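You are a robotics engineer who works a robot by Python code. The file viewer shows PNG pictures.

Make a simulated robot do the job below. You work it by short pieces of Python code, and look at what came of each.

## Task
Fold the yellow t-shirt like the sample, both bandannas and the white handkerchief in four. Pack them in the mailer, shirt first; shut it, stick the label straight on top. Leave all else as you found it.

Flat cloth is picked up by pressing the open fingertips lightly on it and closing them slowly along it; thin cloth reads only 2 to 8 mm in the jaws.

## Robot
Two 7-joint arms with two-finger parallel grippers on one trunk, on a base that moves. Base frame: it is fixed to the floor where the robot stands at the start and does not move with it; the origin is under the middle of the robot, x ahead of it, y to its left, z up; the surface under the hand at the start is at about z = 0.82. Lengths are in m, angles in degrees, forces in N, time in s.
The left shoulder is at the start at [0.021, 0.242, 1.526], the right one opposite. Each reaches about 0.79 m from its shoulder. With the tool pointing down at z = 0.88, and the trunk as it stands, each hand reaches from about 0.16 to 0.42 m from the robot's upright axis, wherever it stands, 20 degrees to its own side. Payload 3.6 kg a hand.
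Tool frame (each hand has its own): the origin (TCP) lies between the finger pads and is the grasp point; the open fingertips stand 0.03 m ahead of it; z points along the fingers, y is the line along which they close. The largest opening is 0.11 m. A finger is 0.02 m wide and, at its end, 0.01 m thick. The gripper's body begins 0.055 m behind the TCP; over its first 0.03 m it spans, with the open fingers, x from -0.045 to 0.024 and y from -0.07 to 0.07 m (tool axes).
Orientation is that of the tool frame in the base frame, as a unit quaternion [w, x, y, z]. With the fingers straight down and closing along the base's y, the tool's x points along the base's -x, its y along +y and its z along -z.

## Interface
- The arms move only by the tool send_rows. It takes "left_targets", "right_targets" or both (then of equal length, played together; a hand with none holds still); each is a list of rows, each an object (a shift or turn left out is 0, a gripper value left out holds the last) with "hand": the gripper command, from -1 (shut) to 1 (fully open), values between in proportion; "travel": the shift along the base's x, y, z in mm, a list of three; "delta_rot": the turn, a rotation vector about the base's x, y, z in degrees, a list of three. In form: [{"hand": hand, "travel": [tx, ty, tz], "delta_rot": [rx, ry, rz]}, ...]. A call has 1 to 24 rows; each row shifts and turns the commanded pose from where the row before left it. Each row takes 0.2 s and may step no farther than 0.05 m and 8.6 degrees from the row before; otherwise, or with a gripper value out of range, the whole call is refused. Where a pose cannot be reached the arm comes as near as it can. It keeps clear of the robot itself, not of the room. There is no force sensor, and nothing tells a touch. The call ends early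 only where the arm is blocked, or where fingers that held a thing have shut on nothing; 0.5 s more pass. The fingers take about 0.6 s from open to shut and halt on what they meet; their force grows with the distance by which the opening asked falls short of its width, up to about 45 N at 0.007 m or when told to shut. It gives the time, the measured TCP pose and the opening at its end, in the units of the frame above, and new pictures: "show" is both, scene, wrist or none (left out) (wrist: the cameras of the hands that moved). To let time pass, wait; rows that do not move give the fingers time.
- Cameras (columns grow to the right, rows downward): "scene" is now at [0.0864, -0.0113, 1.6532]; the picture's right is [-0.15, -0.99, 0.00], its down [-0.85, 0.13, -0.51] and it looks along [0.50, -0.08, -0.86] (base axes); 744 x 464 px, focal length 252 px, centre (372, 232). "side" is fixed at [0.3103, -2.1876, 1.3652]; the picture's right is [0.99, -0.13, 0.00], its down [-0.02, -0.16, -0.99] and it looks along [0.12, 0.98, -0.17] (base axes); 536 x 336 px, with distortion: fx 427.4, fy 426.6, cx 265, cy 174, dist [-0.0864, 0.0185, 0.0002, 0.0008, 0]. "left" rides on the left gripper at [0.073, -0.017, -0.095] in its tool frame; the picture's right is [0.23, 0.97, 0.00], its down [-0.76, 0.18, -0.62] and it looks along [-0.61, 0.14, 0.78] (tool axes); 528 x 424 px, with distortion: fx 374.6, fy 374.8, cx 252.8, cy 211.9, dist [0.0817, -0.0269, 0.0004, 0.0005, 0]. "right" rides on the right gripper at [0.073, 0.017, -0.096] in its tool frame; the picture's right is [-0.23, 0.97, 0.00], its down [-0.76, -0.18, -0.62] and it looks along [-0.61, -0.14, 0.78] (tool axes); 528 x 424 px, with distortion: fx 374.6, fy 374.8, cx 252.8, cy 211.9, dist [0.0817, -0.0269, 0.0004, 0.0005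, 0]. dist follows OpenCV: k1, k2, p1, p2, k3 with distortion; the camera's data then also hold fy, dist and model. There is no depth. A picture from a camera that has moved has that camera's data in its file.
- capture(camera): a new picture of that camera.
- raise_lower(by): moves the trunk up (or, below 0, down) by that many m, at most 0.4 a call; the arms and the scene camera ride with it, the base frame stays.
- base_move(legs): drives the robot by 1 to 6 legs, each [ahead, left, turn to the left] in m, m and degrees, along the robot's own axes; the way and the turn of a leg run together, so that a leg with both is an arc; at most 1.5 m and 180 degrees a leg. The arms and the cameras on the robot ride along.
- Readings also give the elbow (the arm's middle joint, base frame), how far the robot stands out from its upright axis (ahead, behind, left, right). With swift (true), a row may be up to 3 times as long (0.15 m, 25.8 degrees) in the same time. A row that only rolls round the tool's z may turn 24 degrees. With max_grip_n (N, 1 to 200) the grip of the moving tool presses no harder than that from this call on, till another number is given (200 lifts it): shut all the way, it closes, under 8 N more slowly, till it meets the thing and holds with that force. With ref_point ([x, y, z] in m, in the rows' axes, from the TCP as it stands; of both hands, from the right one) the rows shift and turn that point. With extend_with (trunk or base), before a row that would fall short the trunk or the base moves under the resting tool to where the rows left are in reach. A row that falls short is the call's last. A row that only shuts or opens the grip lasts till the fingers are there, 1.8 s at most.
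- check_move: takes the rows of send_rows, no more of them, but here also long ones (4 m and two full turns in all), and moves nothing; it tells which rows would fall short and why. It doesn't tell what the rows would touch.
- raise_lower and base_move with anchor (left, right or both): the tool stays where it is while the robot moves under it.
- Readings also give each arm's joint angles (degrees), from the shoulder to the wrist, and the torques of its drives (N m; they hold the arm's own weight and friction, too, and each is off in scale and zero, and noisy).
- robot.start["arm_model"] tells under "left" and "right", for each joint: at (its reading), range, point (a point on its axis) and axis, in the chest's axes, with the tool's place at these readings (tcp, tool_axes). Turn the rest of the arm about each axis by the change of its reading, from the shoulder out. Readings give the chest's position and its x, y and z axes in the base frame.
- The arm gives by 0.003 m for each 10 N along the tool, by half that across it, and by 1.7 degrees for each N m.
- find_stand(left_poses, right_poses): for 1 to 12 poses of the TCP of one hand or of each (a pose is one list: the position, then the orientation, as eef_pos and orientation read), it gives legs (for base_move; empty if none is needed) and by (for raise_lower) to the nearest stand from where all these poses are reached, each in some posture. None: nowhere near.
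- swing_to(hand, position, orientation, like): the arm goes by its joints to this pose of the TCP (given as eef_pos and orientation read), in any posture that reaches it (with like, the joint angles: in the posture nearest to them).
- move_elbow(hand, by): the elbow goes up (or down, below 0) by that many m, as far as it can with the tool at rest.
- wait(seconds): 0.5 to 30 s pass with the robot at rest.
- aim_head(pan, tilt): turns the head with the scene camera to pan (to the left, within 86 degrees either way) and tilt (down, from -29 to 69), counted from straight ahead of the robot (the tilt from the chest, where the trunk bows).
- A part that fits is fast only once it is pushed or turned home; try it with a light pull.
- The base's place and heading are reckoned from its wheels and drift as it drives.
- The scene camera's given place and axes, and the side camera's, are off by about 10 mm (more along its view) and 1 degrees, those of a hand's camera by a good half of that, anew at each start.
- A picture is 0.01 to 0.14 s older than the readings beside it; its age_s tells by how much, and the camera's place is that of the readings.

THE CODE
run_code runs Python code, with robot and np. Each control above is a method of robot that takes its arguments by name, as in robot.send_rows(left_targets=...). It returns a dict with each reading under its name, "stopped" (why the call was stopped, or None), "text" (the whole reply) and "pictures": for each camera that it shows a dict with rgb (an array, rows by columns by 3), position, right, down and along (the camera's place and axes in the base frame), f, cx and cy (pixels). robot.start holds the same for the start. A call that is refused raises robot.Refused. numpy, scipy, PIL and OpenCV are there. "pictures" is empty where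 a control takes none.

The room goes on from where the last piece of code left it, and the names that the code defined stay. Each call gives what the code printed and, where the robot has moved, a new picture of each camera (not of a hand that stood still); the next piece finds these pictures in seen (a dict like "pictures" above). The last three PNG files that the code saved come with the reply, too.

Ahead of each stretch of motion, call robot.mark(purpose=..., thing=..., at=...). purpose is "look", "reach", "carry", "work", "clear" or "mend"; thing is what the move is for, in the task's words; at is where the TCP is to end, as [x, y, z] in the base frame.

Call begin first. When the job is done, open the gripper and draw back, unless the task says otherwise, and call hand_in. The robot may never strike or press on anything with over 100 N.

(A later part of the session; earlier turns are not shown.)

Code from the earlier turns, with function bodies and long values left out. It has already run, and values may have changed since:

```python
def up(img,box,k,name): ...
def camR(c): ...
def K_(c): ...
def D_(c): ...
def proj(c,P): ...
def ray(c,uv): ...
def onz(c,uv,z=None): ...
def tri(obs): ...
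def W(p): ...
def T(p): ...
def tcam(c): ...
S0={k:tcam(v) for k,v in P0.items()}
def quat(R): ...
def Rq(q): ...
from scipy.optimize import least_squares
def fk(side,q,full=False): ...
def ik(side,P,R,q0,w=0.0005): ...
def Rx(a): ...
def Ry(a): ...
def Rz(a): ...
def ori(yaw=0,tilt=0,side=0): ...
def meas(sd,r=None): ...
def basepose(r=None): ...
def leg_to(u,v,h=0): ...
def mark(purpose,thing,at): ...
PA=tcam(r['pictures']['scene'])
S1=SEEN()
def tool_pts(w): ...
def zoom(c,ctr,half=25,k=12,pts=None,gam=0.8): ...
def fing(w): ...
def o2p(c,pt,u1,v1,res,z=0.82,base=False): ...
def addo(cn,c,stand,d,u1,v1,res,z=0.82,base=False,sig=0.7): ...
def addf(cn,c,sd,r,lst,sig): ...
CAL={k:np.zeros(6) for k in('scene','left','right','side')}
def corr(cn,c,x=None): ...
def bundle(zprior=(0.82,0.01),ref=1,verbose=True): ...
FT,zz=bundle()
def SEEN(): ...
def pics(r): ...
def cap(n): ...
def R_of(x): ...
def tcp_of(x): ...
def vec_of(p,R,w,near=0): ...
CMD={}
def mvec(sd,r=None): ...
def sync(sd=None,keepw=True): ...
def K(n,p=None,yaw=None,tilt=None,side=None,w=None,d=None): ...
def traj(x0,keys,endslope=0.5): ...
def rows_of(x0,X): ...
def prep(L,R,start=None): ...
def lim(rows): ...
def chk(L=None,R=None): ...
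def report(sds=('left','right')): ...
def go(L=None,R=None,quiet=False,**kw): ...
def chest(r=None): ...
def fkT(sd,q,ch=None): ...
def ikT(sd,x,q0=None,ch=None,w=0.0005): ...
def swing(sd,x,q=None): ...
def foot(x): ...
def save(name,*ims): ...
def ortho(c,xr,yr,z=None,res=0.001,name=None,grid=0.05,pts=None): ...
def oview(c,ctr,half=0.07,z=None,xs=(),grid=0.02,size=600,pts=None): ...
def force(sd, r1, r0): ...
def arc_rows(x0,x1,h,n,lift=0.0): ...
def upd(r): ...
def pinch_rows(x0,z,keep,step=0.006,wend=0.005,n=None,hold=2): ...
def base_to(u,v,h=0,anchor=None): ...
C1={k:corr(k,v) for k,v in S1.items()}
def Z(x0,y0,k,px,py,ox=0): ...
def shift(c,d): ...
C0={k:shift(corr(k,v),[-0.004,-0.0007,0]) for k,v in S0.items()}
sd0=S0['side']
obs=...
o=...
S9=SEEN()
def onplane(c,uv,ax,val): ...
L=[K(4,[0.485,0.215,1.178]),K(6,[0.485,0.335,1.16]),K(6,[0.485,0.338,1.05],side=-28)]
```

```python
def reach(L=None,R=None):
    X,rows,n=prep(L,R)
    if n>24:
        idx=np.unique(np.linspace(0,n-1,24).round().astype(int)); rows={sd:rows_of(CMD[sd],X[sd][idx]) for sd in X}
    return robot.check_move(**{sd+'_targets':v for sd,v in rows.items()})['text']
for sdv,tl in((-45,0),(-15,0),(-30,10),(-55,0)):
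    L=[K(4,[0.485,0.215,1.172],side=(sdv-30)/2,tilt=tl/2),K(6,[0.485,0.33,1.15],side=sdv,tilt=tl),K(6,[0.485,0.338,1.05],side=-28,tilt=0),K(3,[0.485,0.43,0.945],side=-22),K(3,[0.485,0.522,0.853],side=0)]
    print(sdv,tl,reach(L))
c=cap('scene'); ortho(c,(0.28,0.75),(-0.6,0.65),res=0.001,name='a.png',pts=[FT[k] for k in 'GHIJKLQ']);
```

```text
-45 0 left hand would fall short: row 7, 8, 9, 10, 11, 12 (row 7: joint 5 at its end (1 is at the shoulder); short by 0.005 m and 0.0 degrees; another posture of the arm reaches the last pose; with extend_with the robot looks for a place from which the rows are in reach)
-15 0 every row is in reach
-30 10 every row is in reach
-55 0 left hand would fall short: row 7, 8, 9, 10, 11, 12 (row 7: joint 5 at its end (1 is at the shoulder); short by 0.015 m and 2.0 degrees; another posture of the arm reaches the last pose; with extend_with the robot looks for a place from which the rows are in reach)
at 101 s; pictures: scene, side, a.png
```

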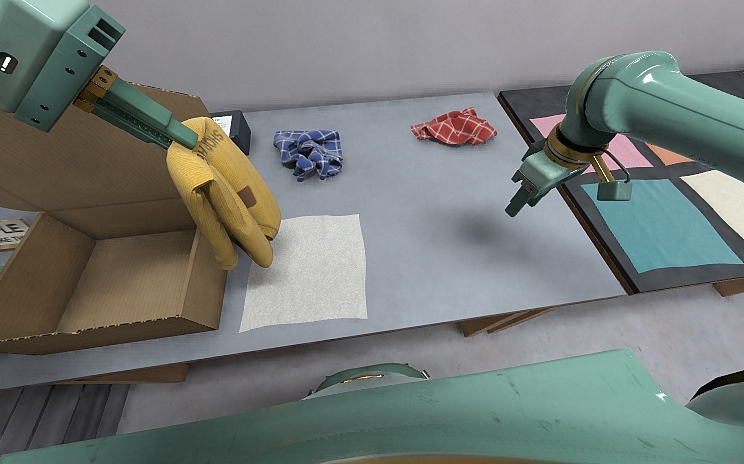

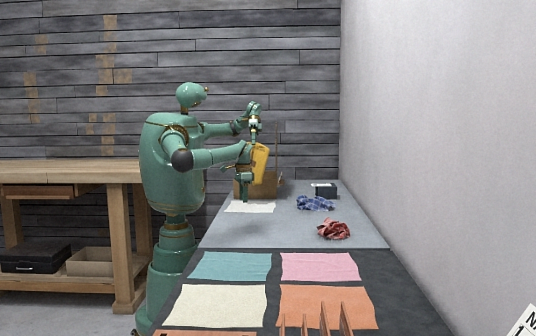

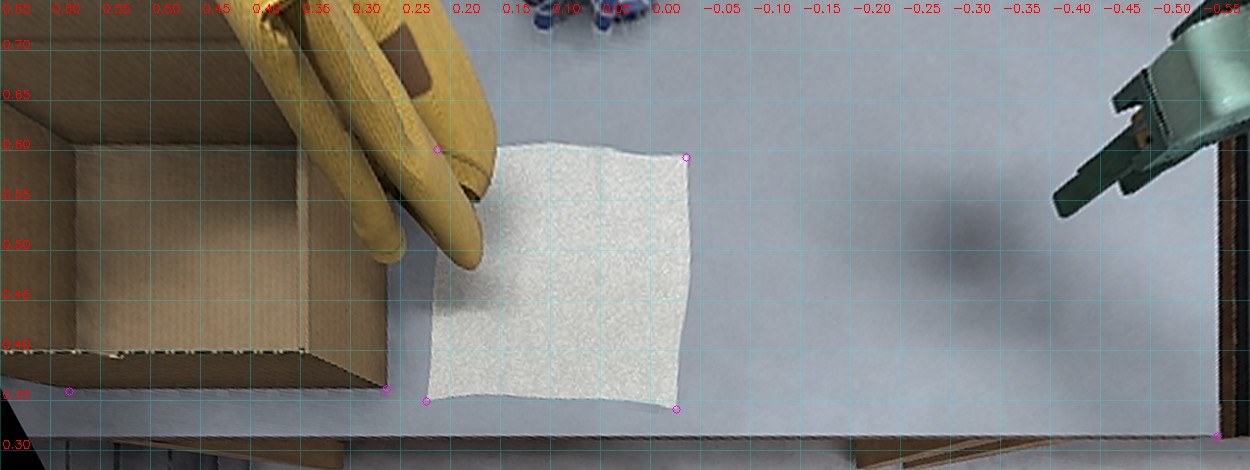

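```python
L=[K(5,[0.485,0.215,1.172],side=-22),K(7,[0.485,0.325,1.155],side=-15),K(7,[0.485,0.33,1.055],side=-26)]
r=go(L,None)
save('a.png',zoom(cap('side'),(255,175),half=50,k=7),zoom(cap('scene'),(120,250),half=120,k=3))
```

```text
TEXT: ["left joints allow a turn about the tool's z of: [240.0, -110.0]"]
L tip [0.484  0.3288 1.0555] ang [ -0.   -0.1 -25.8] w 0.0068 | err mm [-1.  -1.2  0.5] deg [-0.   0.   0.2] 
   q [82.1, 81.7, -66.1, 112.2, 146.3, -104.0, 63.9] tq [8.45, 4.16, 10.98, 0.2, 0.27, 0.11, -0.17] elb [0.22 0.54 1.21]
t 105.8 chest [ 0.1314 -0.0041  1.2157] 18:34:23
at 107 s; pictures: scene, left, side, a.png
```

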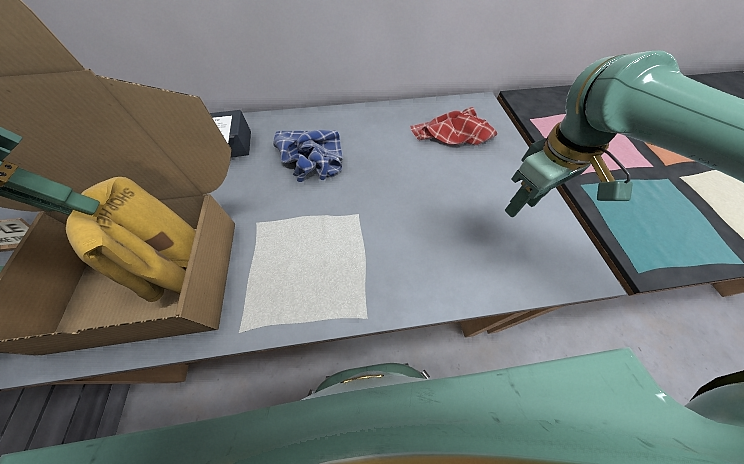

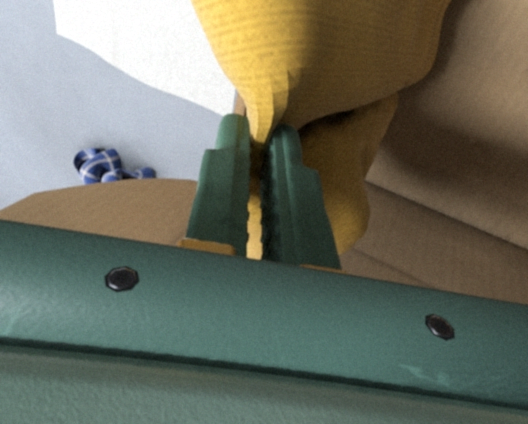

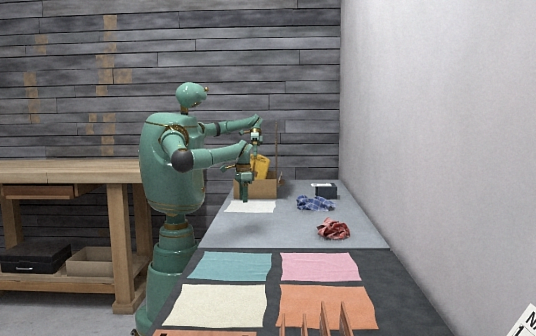

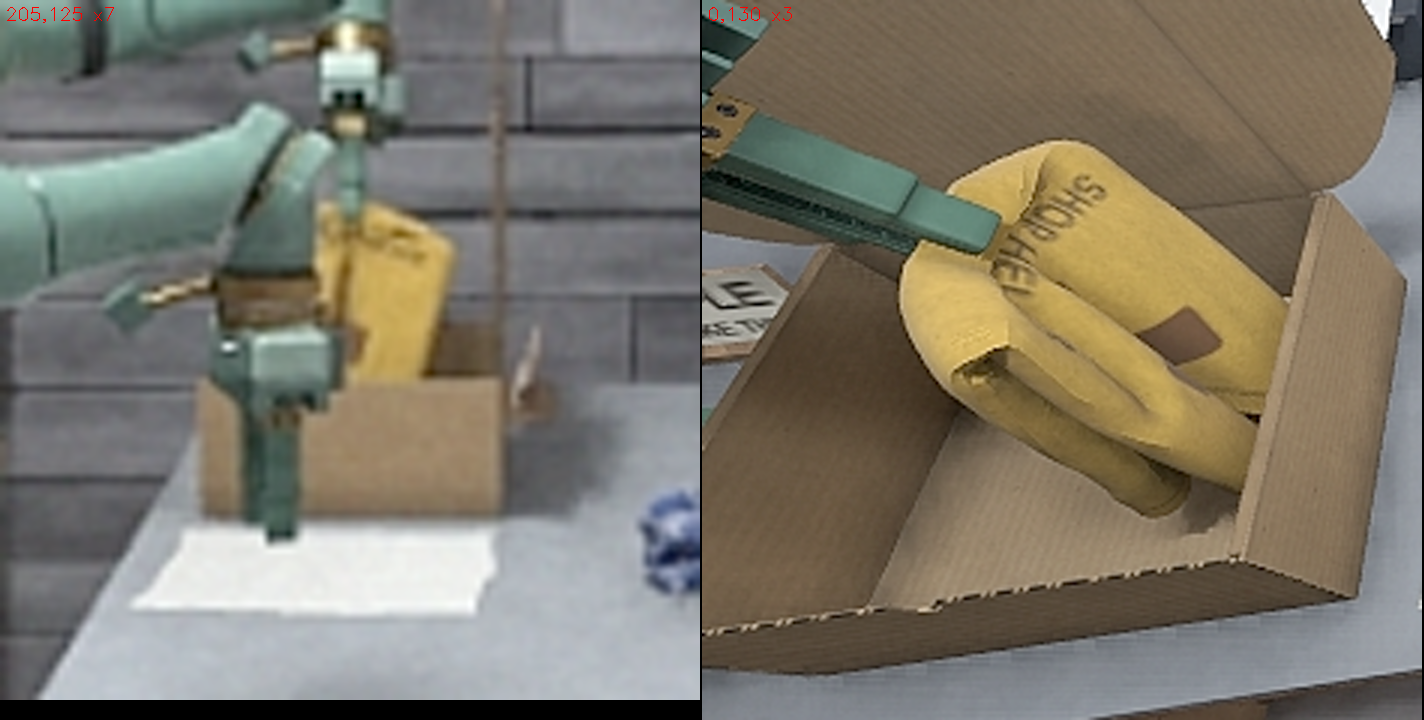

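```python
L=[K(2,[0.485,0.345,1.028]),K(6,[0.485,0.425,0.946],side=-22),K(5,[0.485,0.49,0.882],side=-10),K(3,[0.485,0.52,0.853],side=0)]
r=go(L,None)
save('a.png',zoom(cap('scene'),(120,250),half=120,k=4))
```

```text
TEXT: ["left joints allow a turn about the tool's z of: [200.0, -130.0]"]
L tip [0.4842 0.5185 0.8543] ang [-0.3 -0.1 -0.1] w 0.0065 | err mm [-0.8 -1.5  1.3] deg [-0.2  0.  -0.1] 
   q [61.6, 81.9, -75.5, 92.4, 107.9, -82.6, 34.5] tq [7.04, 9.19, 9.92, 0.68, -0.26, -0.17, -0.16] elb [0.21 0.54 1.18]
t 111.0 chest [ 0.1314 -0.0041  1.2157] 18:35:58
at 111 s; pictures: scene, left, side, a.png
```

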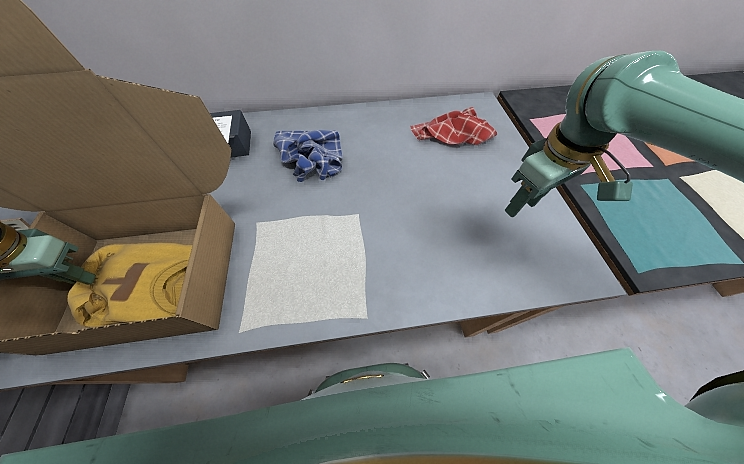

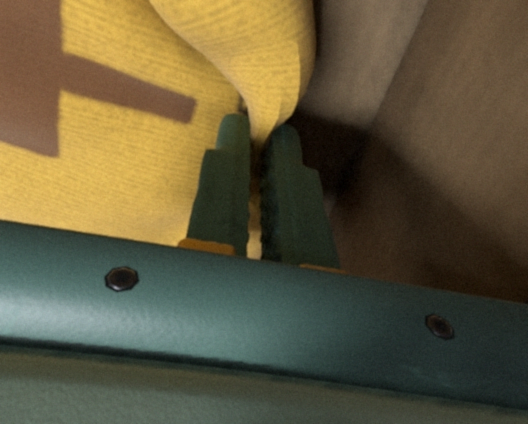

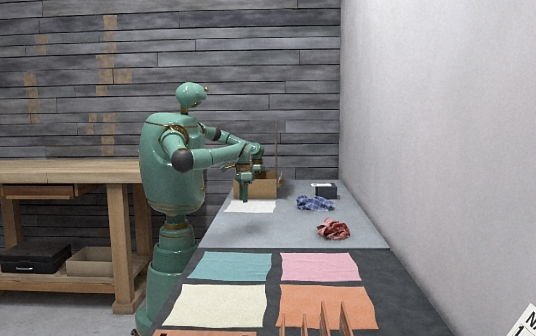

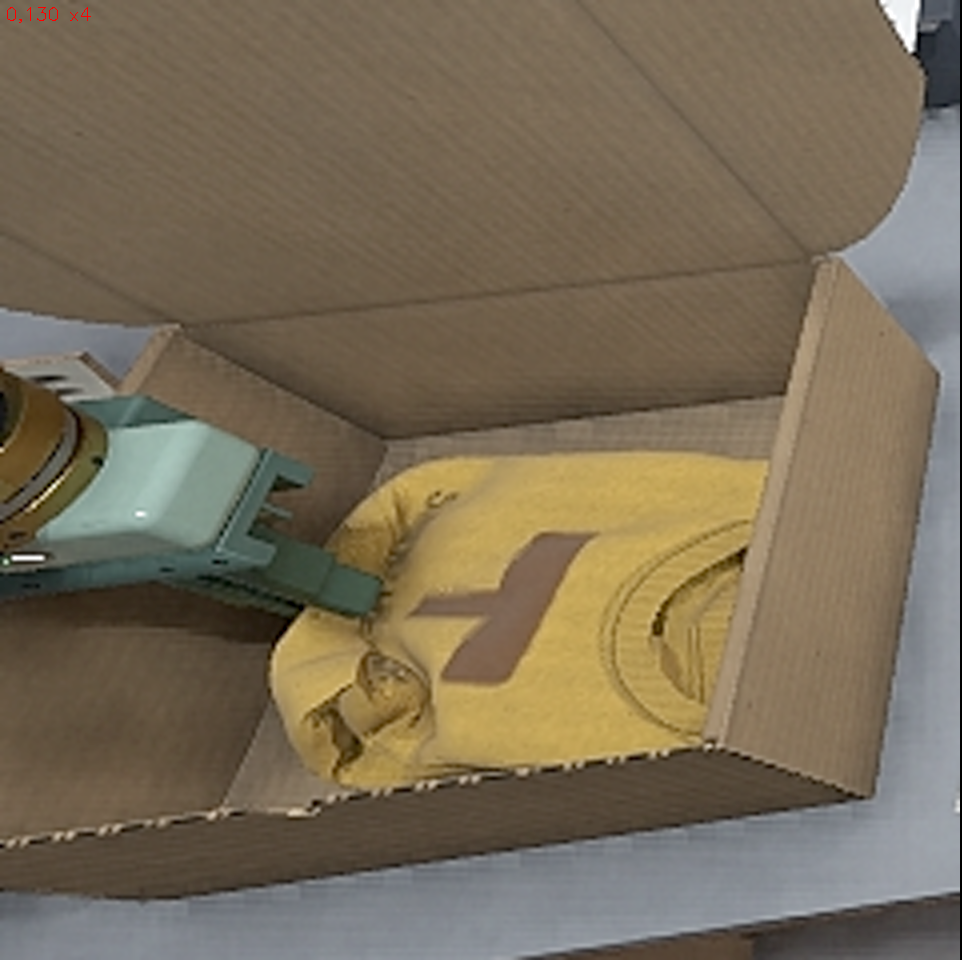

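```python
mark('clear','yellow t-shirt',[0.47,0.50,0.96])
L=[K(4,[0.485,0.536,0.856],side=5,w=0.042),K(4,[0.485,0.535,0.90],side=6),K(3,[0.47,0.50,0.935],side=3)]
r=go(L,None)
c=cap('scene'); save('a.png',zoom(c,(120,250),half=120,k=4)); 
save('b.png',oview(cap('left'),[0.485,0.45],half=0.15,z=0.835,size=750,grid=0.05),oview(c,[0.485,0.43],half=0.15,z=0.835,size=750,grid=0.05))
```

```text
TEXT: ["left joints allow a turn about the tool's z of: [220.0, -120.0]"]
L tip [0.4689 0.4992 0.9363] ang [ 0.1 -0.2  3.1] w 0.0414 | err mm [-1.1 -0.8  1.3] deg [ 0.1 -0.1  0.1] 
   q [67.5, 88.0, -70.1, 106.0, 113.6, -98.7, 49.0] tq [6.72, 6.91, 10.87, 0.58, -0.15, -0.26, -0.14] elb [0.19 0.55 1.2 ]
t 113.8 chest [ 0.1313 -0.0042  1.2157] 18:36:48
at 114 s; pictures: scene, left, side, a.png, b.png
```

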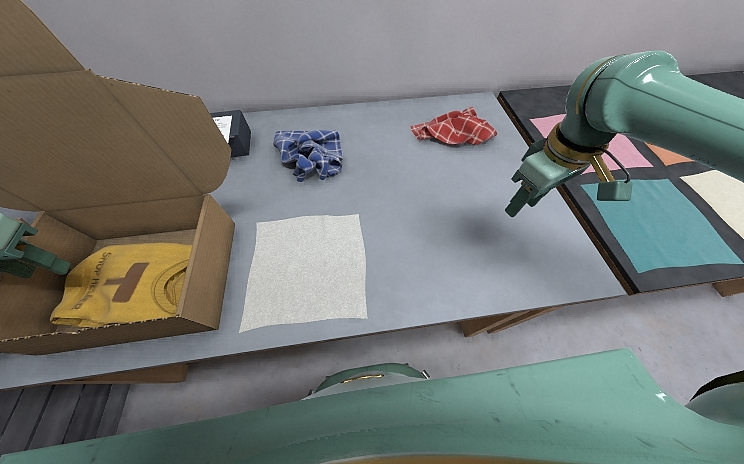

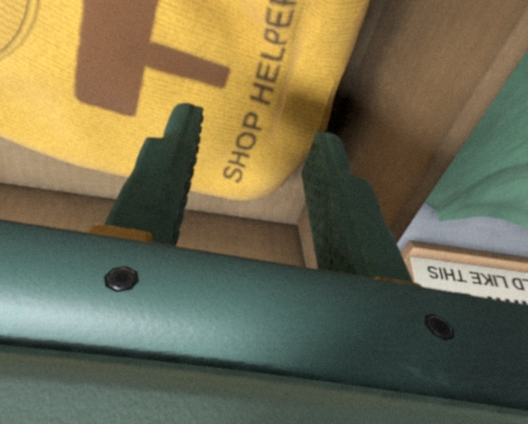

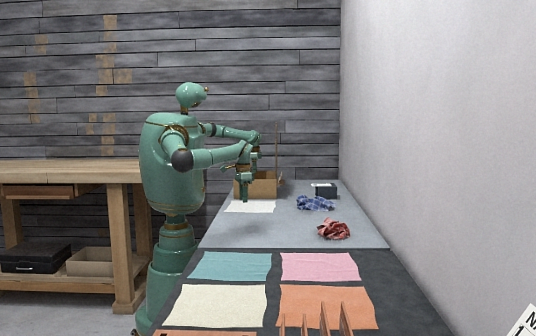

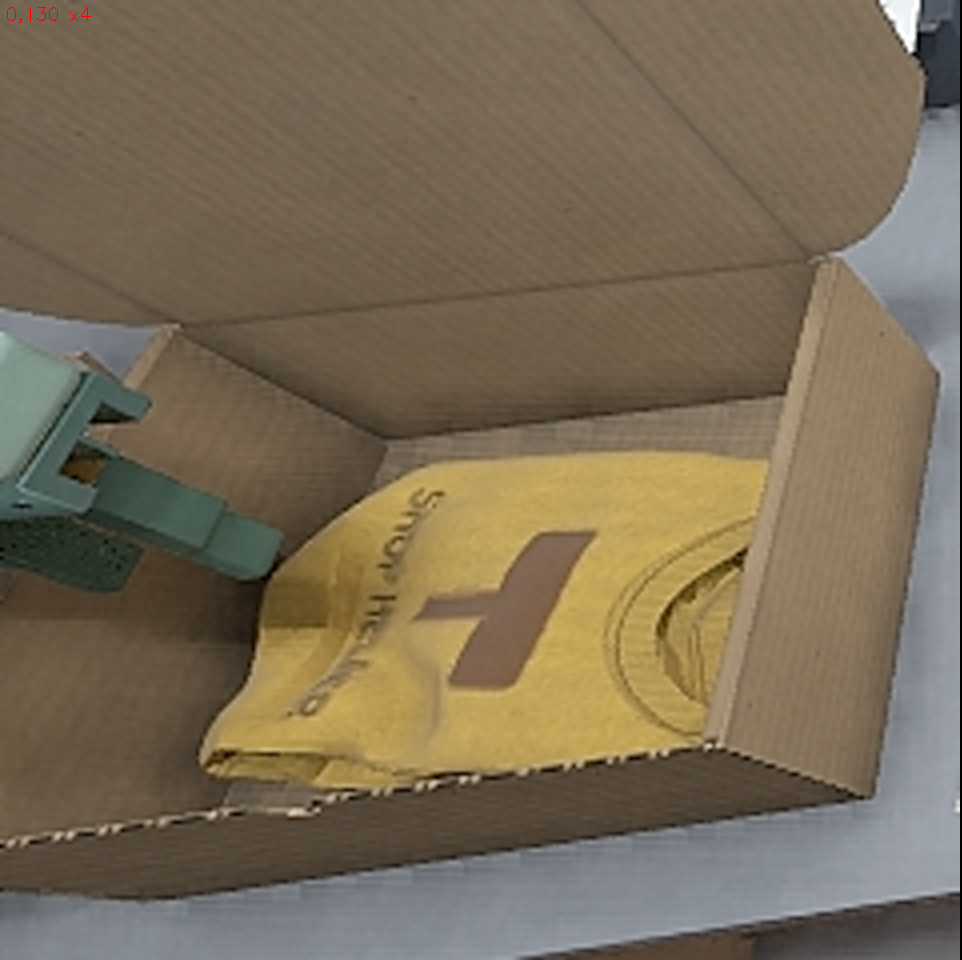

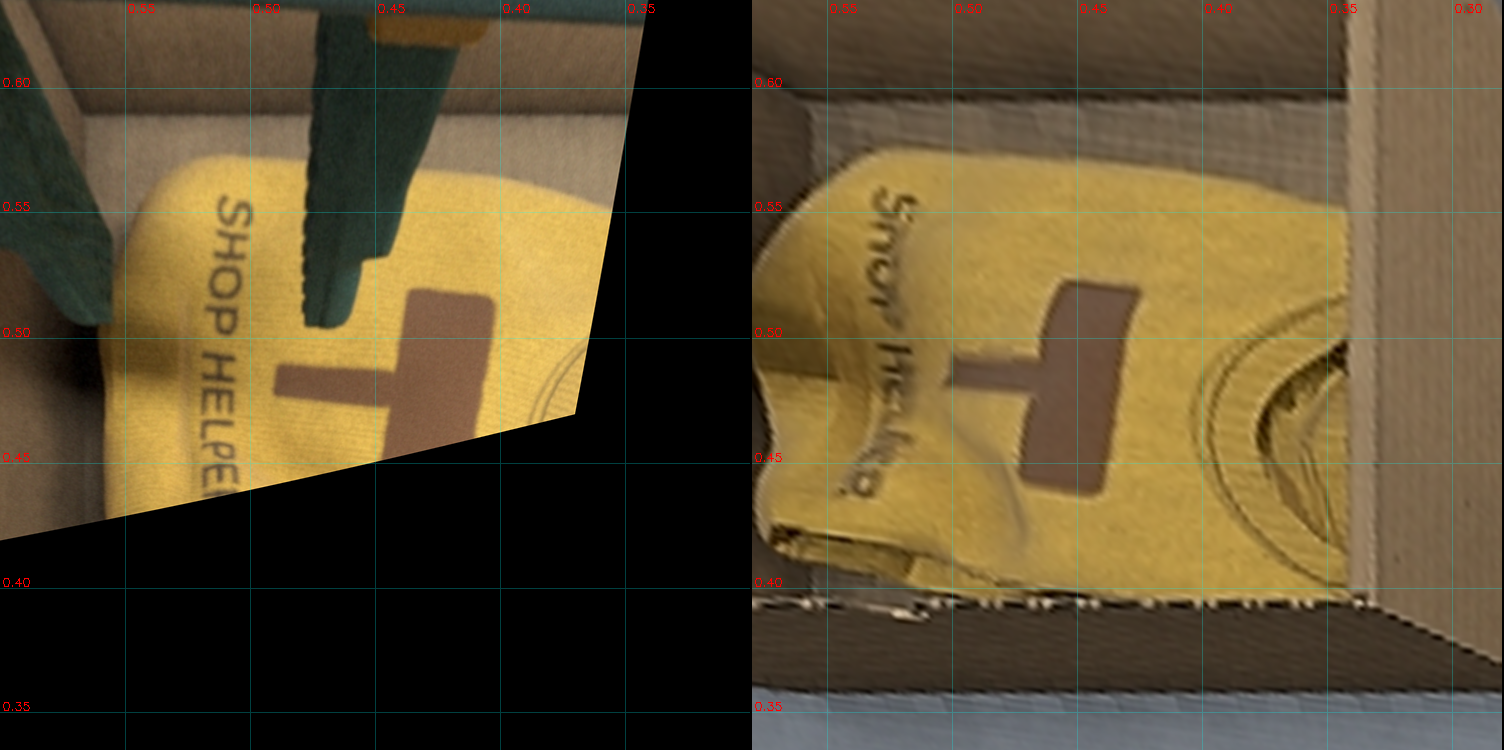

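```python
mark('work','yellow t-shirt',[0.48,0.532,0.872])
L=[K(13,[0.48,0.528,0.885],yaw=-80,side=0,tilt=0,w=0.045),K(4,[0.48,0.534,0.842],yaw=-85),K(1),K(6,[0.47,0.49,0.965],yaw=-88)]
R=[K(4),K(15,[0.467,-0.012,0.85],yaw=90,tilt=0,side=0,w=0.10),K(5,[0.467,-0.006,0.8215])]
print(reach(L,R))
r=go(L,R)
c=cap('scene'); save('a.png',zoom(c,(120,250),half=120,k=3),oview(cap('right'),CMD['right'],half=0.1,xs=[mvec('right')],z=0.822,size=720)); 
```

```text
every row is in reach
TEXT: ["left joints allow a turn about the tool's z of: [130.0, -210.0]", "right joints allow a turn about the tool's z of: [140.0, -200.0]"]
L tip [0.4679 0.4888 0.9662] ang [-87.7  -0.    0.3] w 0.0446 | err mm [-2.1 -1.2  1.2] deg [ 0.3 -0.   0.3] 
   q [72.7, 89.3, -70.3, 107.0, 120.3, -102.9, -37.7] tq [6.2, 6.14, 10.59, 0.27, -0.13, -0.26, -0.12] elb [0.18 0.55 1.21]
R tip [ 0.4667 -0.0069  0.8235] ang [89.7  0.  -0.3] w 0.1001 | err mm [-0.3 -0.9  2. ] deg [-0.3  0.  -0.3] 
   q [53.7, 11.6, -73.1, 100.1, 93.1, -126.5, 32.6] tq [10.31, -1.62, 3.6, 2.99, 0.3, 0.19, -0.05] elb [ 0.38 -0.28  1.01]
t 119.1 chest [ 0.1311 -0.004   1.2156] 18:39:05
at 119 s; pictures: scene, right, left, side, a.png
```

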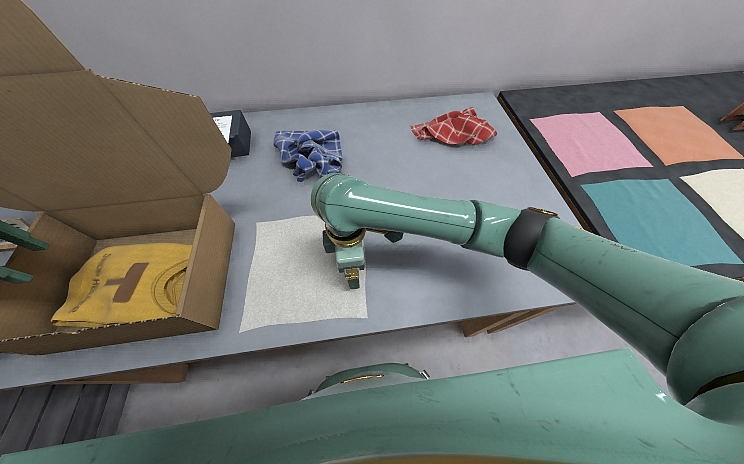

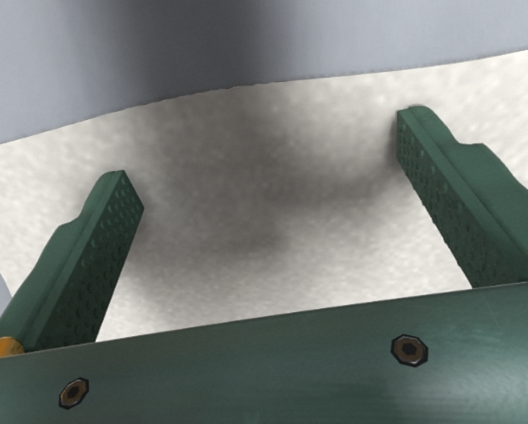

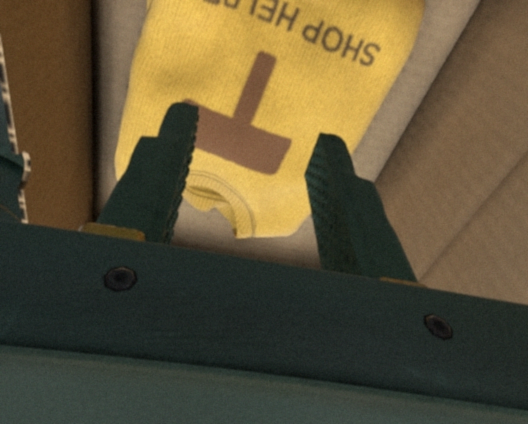

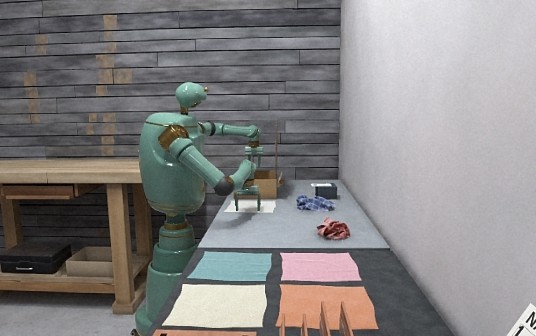

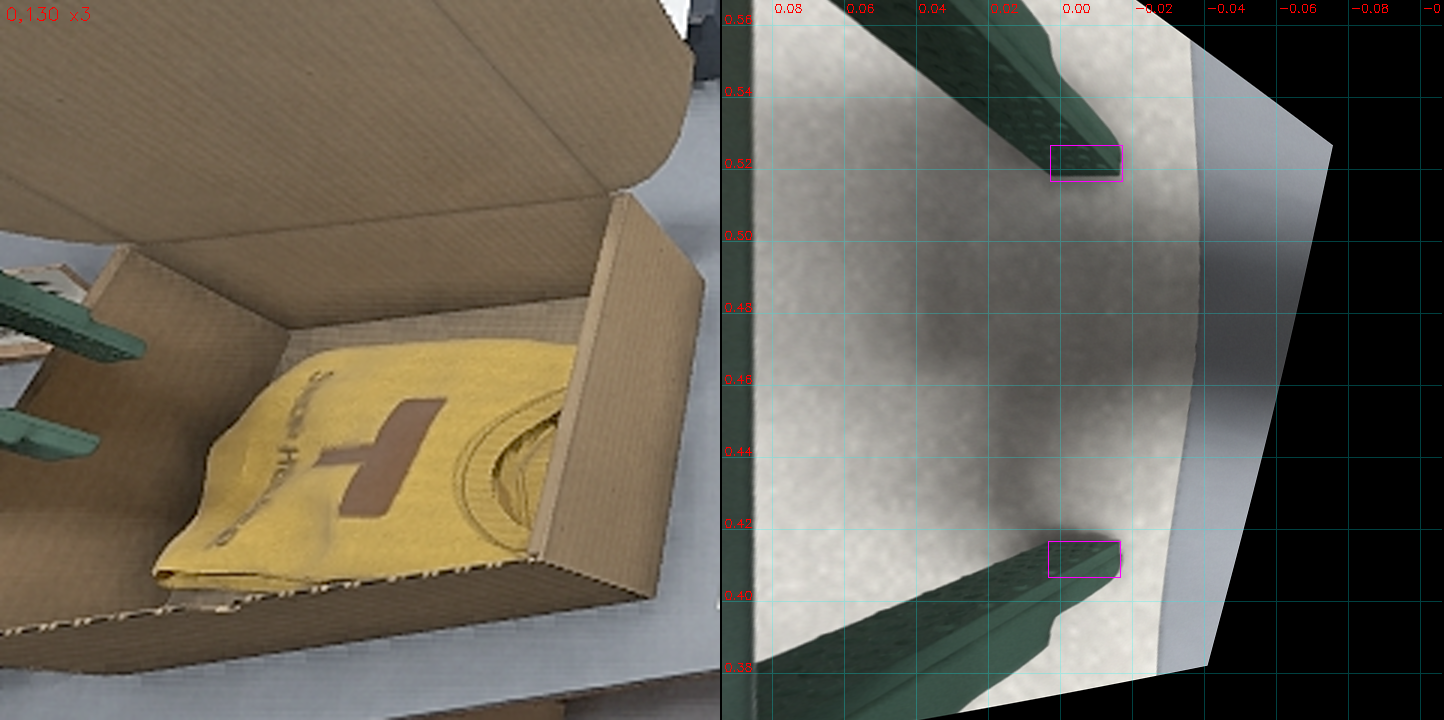

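```python
SL=SEEN(); save('b.png',oview(SL['left'],[0.485,0.43],half=0.15,z=0.836,size=750,grid=0.05))
mark('work','white handkerchief',[0.477,-0.136,0.852])
R=[K(10,[0.477,-0.136,0.8218]),K(2,[0.477,-0.138,0.84]),K(8,[0.385,-0.145,0.862],w=0.028)]
L=[K(8,[0.44,0.28,0.985],yaw=-90,w=0.035),K(5,[0.41,0.14,0.96]),K(7,[0.39,0.085,0.865],w=0.028)]
print(reach(L,R))
r=go(L,R)
c=cap('scene'); ortho(c,(0.28,0.75),(-0.3,0.3),res=0.0006,name='a.png',z=0.82);
```

```text
every row is in reach
TEXT: ["left joints allow a turn about the tool's z of: [220.0, -130.0]", "right joints allow a turn about the tool's z of: [130.0, -220.0]"]
L tip [0.389  0.0838 0.8655] ang [-90.1   0.1  -0.1] w 0.0284 | err mm [-1.  -1.2  0.5] deg [-0.1  0.1 -0.1] 
   q [70.2, 31.1, -91.4, 129.3, 99.9, -113.4, 45.0] tq [9.69, 0.25, 9.11, 3.51, -0.2, -0.13, -0.21] elb [0.4  0.37 1.09]
R tip [ 0.3847 -0.1459  0.8609] ang [90.2  0.3 -0.1] w 0.0284 | err mm [-0.3 -0.9 -1.1] deg [ 0.2  0.3 -0.1] 
   q [51.3, 40.7, -72.9, 134.7, 100.5, -127.3, 39.8] tq [10.6, 1.69, 5.45, 3.2, 0.18, 0.02, -0.06] elb [ 0.33 -0.43  1.04]
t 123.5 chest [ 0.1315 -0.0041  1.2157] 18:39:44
at 123 s; pictures: scene, right, left, side, b.png, a.png
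```

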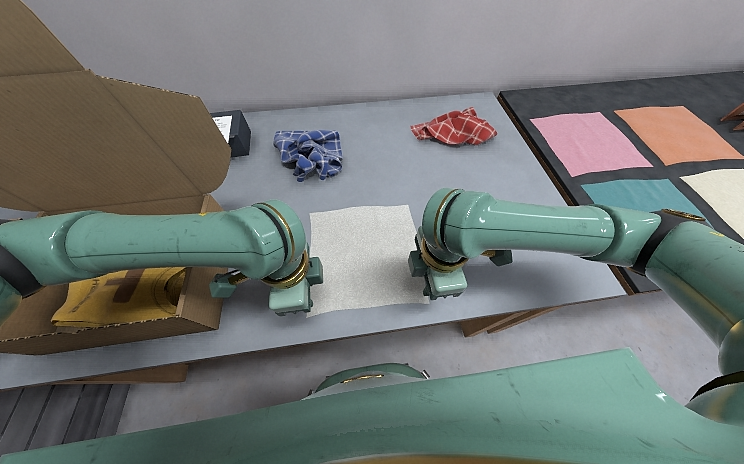

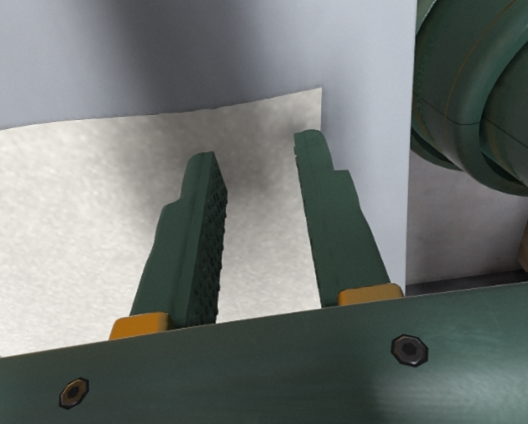

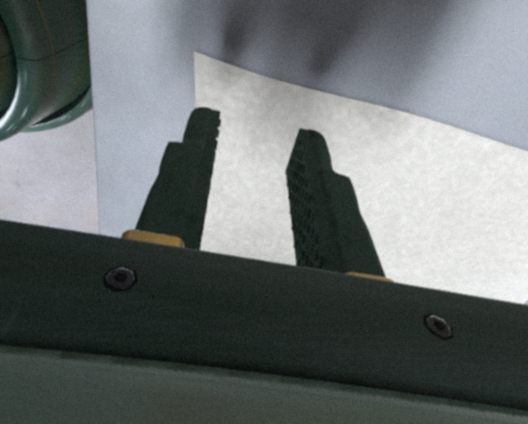

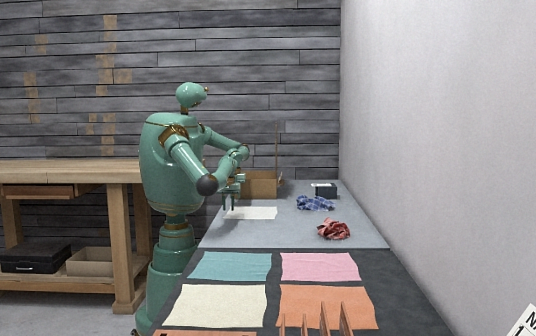

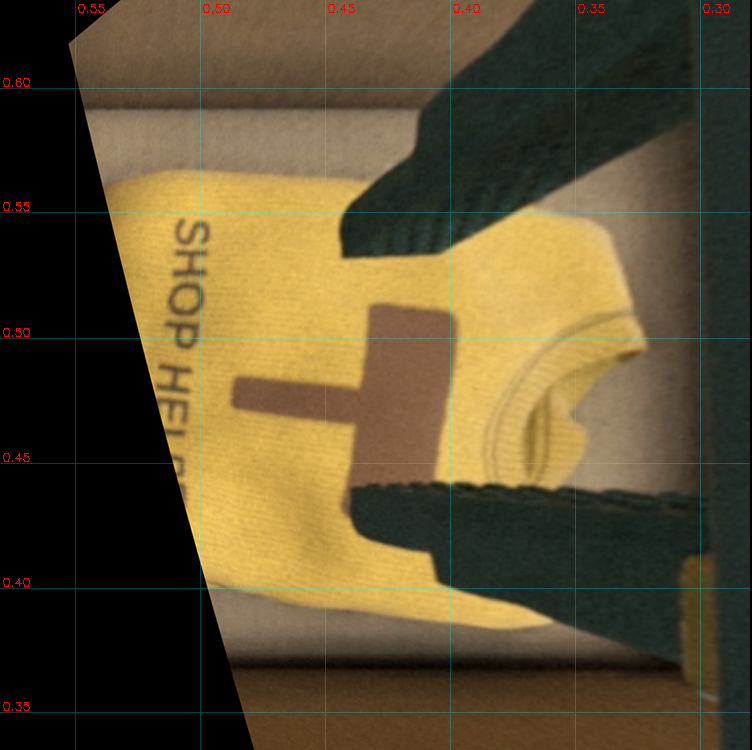

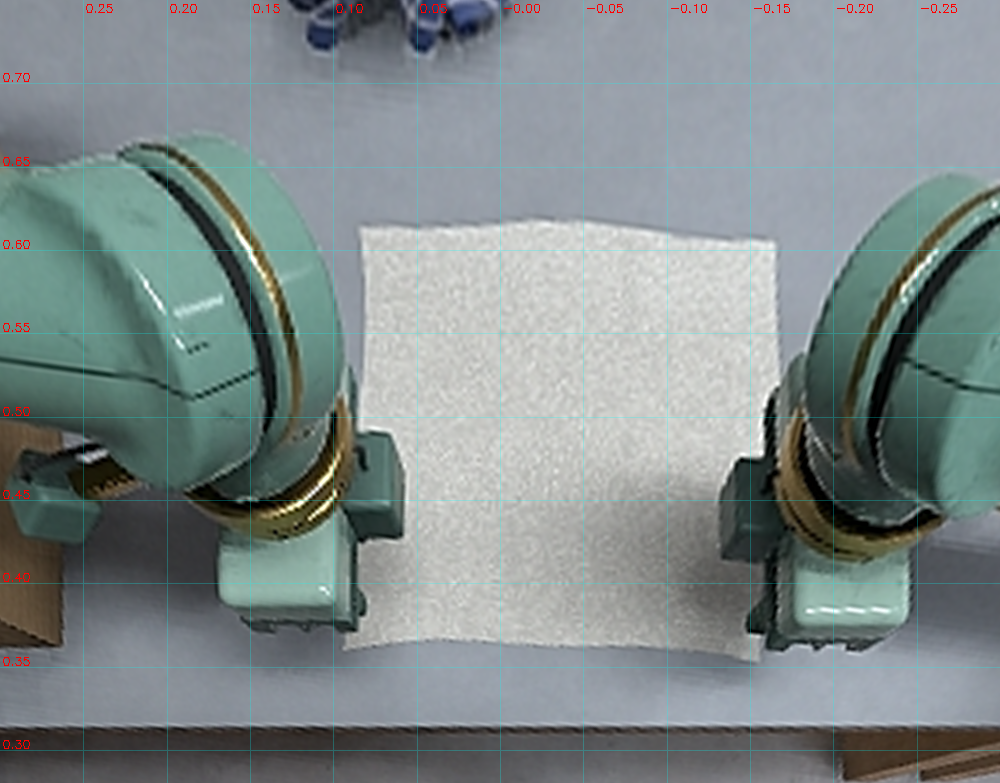

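```python
SS=SEEN()
gL=np.array([0.381,0.082,0.818,-91.5,0,0,0.028]); gR=np.array([0.374,-0.144,0.822,87,0,0,0.028])
save('a.png',oview(SS['left'],gL,half=0.05,xs=[gL],z=0.8185),oview(SS['right'],gR,half=0.05,xs=[gR],z=0.822))
```

```text
at 123 s; pictures: a.png
```

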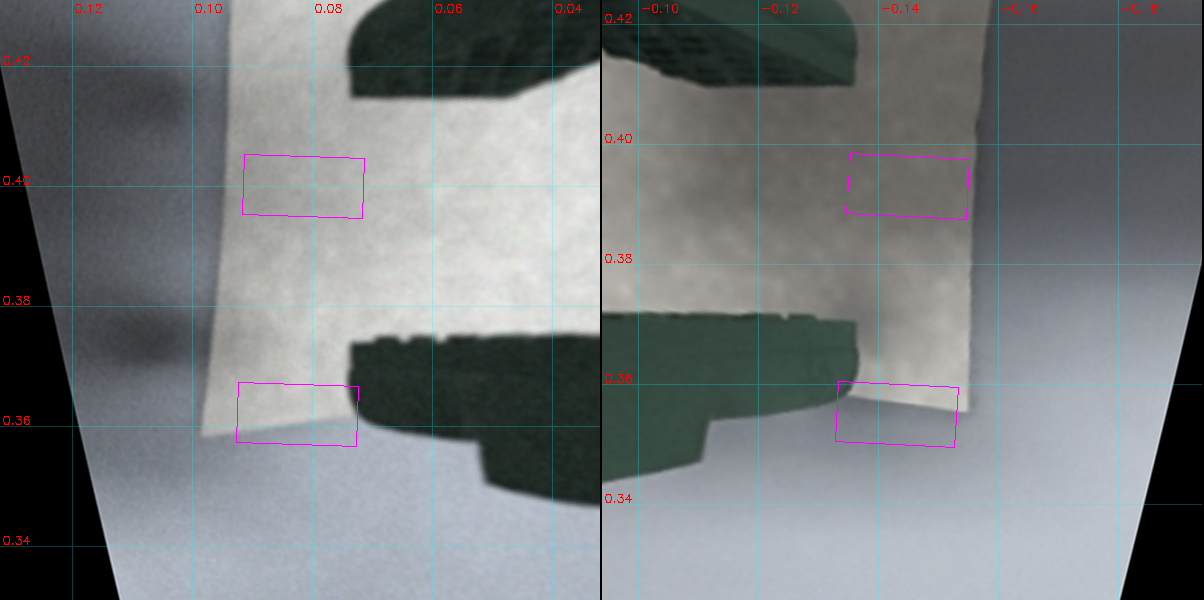

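```python
mark('reach','white handkerchief',[0.382,0.083,0.848])
r=go([K(3,[0.382,0.084,0.83],yaw=-90),K(3,[0.382,0.084,0.8172])],[K(3,[0.3775,-0.143,0.833],yaw=87),K(3,[0.3775,-0.143,0.8218])])
```

```text
TEXT: ["left joints allow a turn about the tool's z of: [210.0, -130.0]", "right joints allow a turn about the tool's z of: [130.0, -210.0]"]
L tip [0.3813 0.0826 0.8188] ang [-90.2   0.2   0.3] w 0.0277 | err mm [-0.7 -1.4  1.6] deg [-0.2  0.2  0.3] 
   q [62.2, 30.9, -92.5, 125.7, 89.6, -110.8, 40.9] tq [8.95, 1.42, 7.27, 4.79, -0.19, -0.2, -0.05] elb [0.38 0.37 1.05]
R tip [ 0.377  -0.1445  0.8232] ang [87.2 -0.2 -0.1] w 0.0284 | err mm [-0.5 -1.5  1.4] deg [ 0.2 -0.2 -0.1] 
   q [43.9, 39.7, -72.7, 131.4, 90.9, -124.7, 37.7] tq [8.15, 2.32, 3.71, 3.46, 0.21, 0.06, -0.06] elb [ 0.31 -0.42  1.01]
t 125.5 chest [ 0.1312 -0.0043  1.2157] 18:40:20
at 125 s; pictures: scene, right, left, side
```

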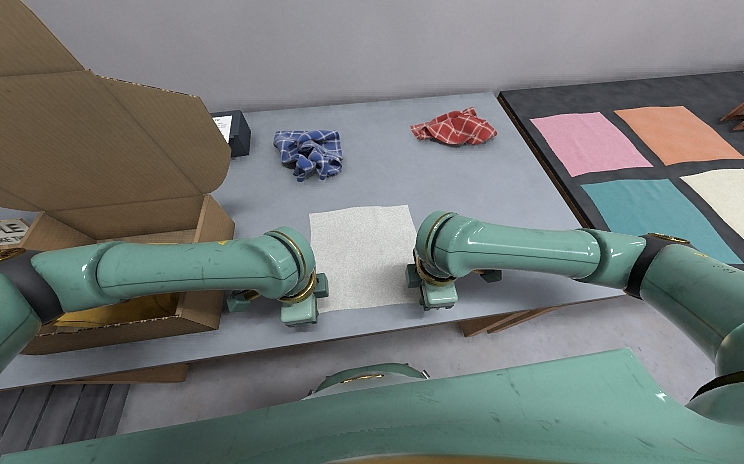

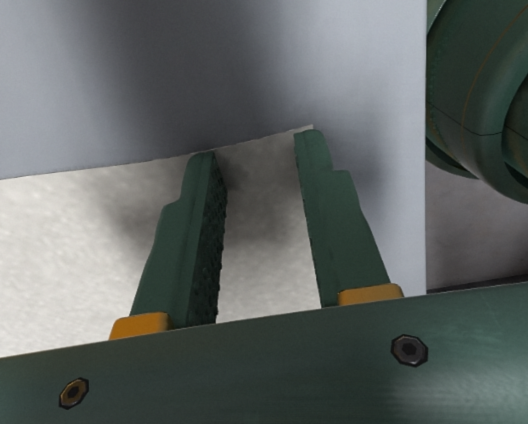

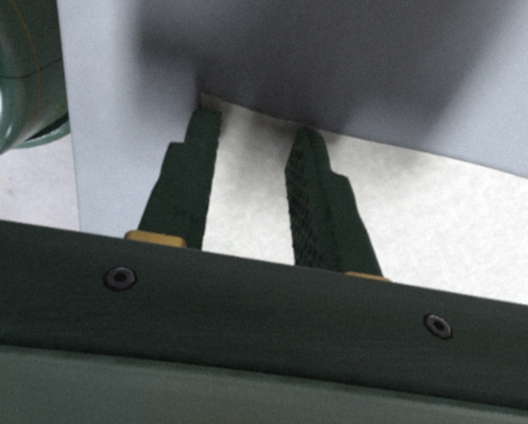

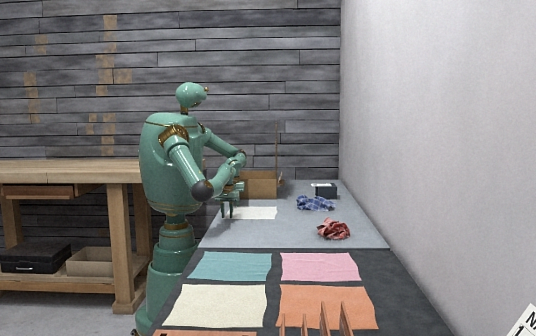

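```python
def pinch_rows(x0,z,keep,step=0.0065,wend=0.004,hold=1,n=None):
    w0=x0[6]; m=max(1,int(np.floor((w0-0.0125)/step))) if n is None else n
    ws=[w0]+[w0-step*(i+1) for i in range(m)]+[0.0]*(1+hold)
    X=[];y=R_of(x0)[:,1]; y=y*[1,1,0]
    sg=0 if keep is None else np.sign(np.dot(y,keep))
    for i,w in enumerate(ws):
        wl=ws[min(i+1,len(ws)-1)]
        x=np.array(x0,float); x[2]=z; x[:3]+=sg*y*(w0-max(wl,wend))/2; x[6]=w; X.append(x)
    return np.array(X)
mark('work','white handkerchief',[0.575,0.075,0.86])
r=go(pinch_rows(CMD['left'],0.8175,[1,0,0]),pinch_rows(CMD['right'],0.8225,[1,0,0]))
save('a.png',zoom(cap('right'),(255,150),half=70,k=4),zoom(cap('left'),(255,120),half=70,k=4))
c=cap('scene'); ortho(c,(0.28,0.7),(-0.3,0.2),res=0.0006,name='b.png',z=0.82);
```

```text
TEXT: ["left joints allow a turn about the tool's z of: [210.0, -130.0]", "right joints allow a turn about the tool's z of: [130.0, -200.0]"]
L tip [0.3929 0.0829 0.8188] ang [-90.    0.2   0. ] w 0.0018 | err mm [-1.1 -1.1  1.3] deg [0.  0.2 0. ] 
   q [62.7, 30.9, -91.6, 123.6, 90.4, -110.0, 38.7] tq [9.81, 1.01, 8.01, 4.3, -0.13, -0.19, -0.19] elb [0.38 0.37 1.05]
R tip [ 0.3888 -0.1444  0.8231] ang [86.9 -0.   0.2] w 0.0014 | err mm [-0.7 -0.8  0.6] deg [-0.1 -0.   0.2] 
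   q [44.7, 39.4, -71.8, 129.3, 91.7, -123.7, 35.7] tq [8.74, 2.59, 3.99, 2.96, 0.03, -0.13, -0.05] elb [ 0.32 -0.42  1.01]
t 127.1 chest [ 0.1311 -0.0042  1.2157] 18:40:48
at 127 s; pictures: scene, right, left, side, a.png, b.png
```

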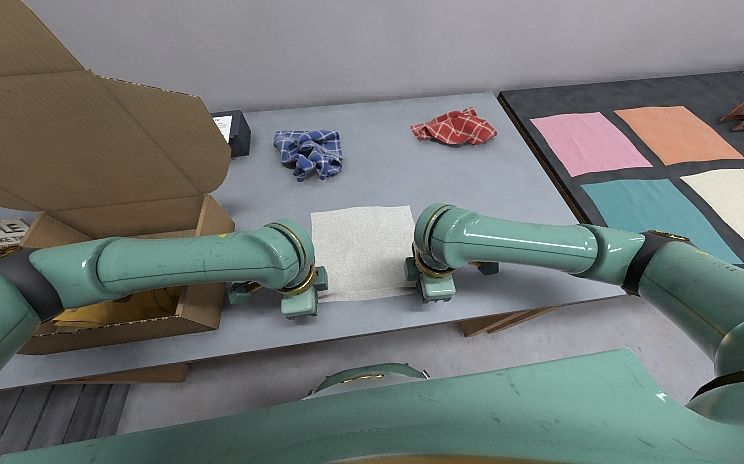

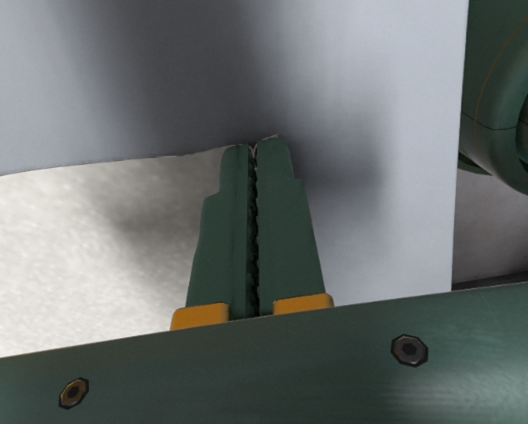

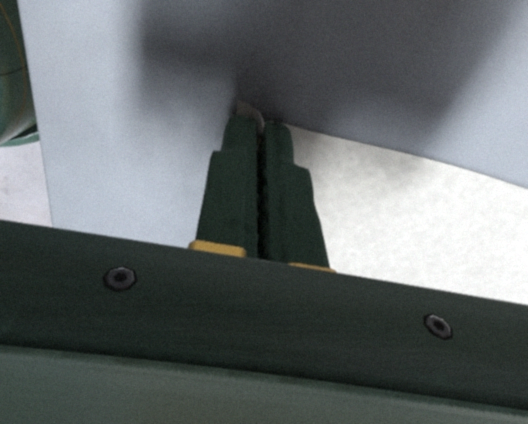

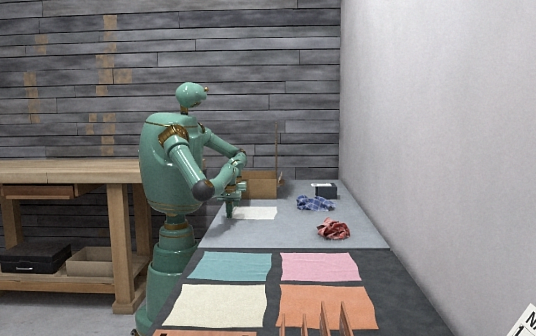

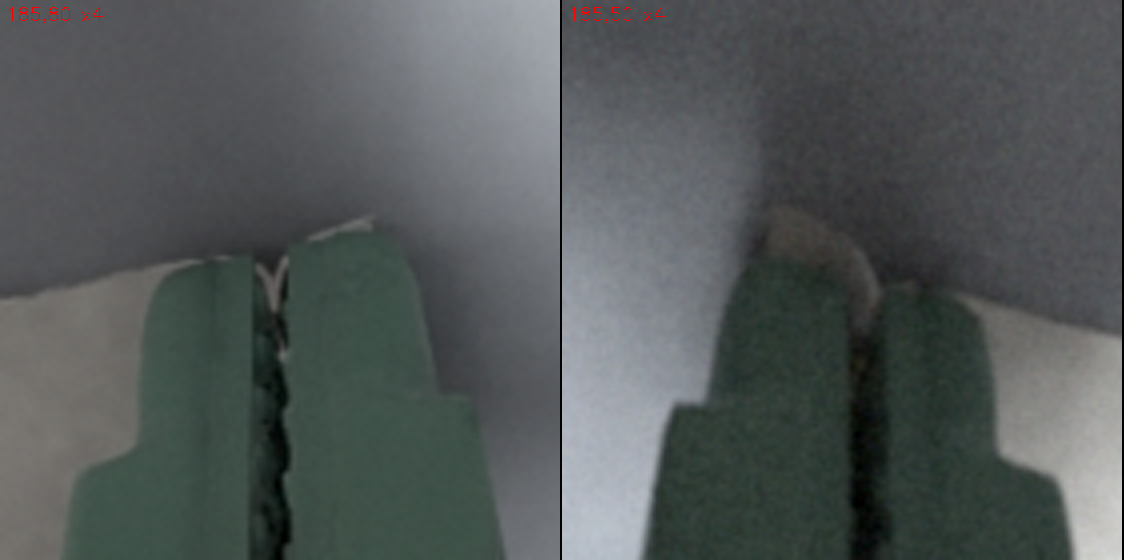

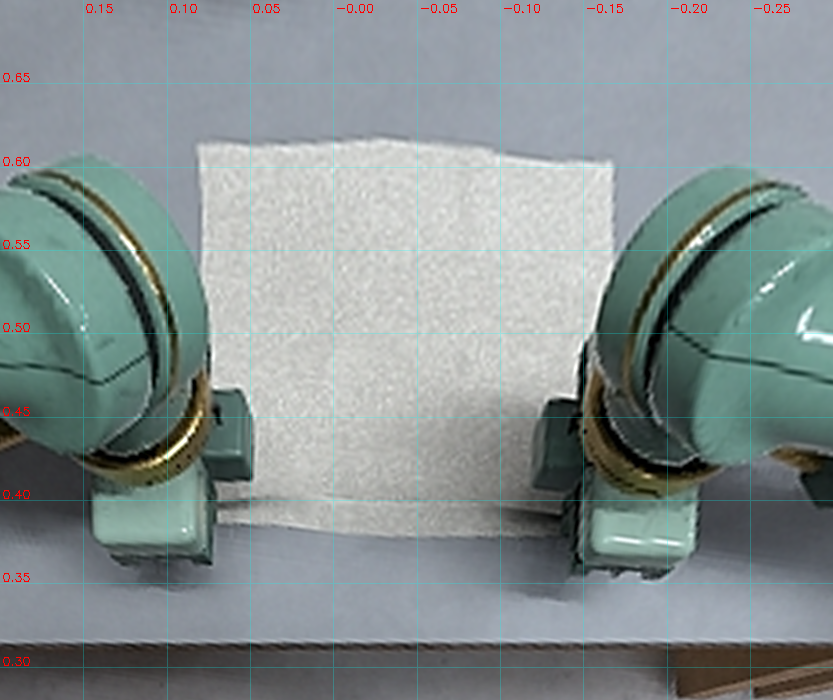

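```python
XL=arc_rows(CMD['left'],[0.573,0.070,0.830,-92,0,-32,0],0.068,15)
XR=arc_rows(CMD['right'],[0.563,-0.155,0.835,88,0,32,0],0.068,15)
print(reach(XL,XR))
r=go(XL,XR)
save('a.png',zoom(cap('right'),(255,150),half=100,k=3),zoom(cap('left'),(255,120),half=100,k=3))
c=cap('scene'); ortho(c,(0.4,0.7),(-0.25,0.15),res=0.0004,name='b.png',z=0.821);
```

```text
every row is in reach
TEXT: ["left joints allow a turn about the tool's z of: [160.0, -190.0]", "right joints allow a turn about the tool's z of: [200.0, -180.0]"]
L tip [0.5721 0.0686 0.8308] ang [-92.   -0.1 -31.6] w 0.0018 | err mm [-0.9 -1.4  0.8] deg [-0.  -0.1  0.4] 
   q [75.1, -3.0, -82.4, 29.0, 133.6, -128.4, -13.4] tq [17.35, -0.58, 5.08, 2.32, 0.03, -0.18, -0.04] elb [0.44 0.19 1.1 ]
R tip [ 0.5626 -0.1561  0.8339] ang [88.   0.1 31.8] w 0.0014 | err mm [-0.4 -1.1 -1.1] deg [-0.   0.1 -0.2] 
   q [68.1, 13.6, -67.9, 50.2, 131.5, -139.2, 0.2] tq [17.6, 0.35, 4.86, 2.76, 0.28, 0.03, 0.01] elb [ 0.43 -0.29  1.07]
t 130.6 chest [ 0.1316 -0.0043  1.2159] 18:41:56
at 131 s; pictures: scene, right, left, side, a.png, b.png
```

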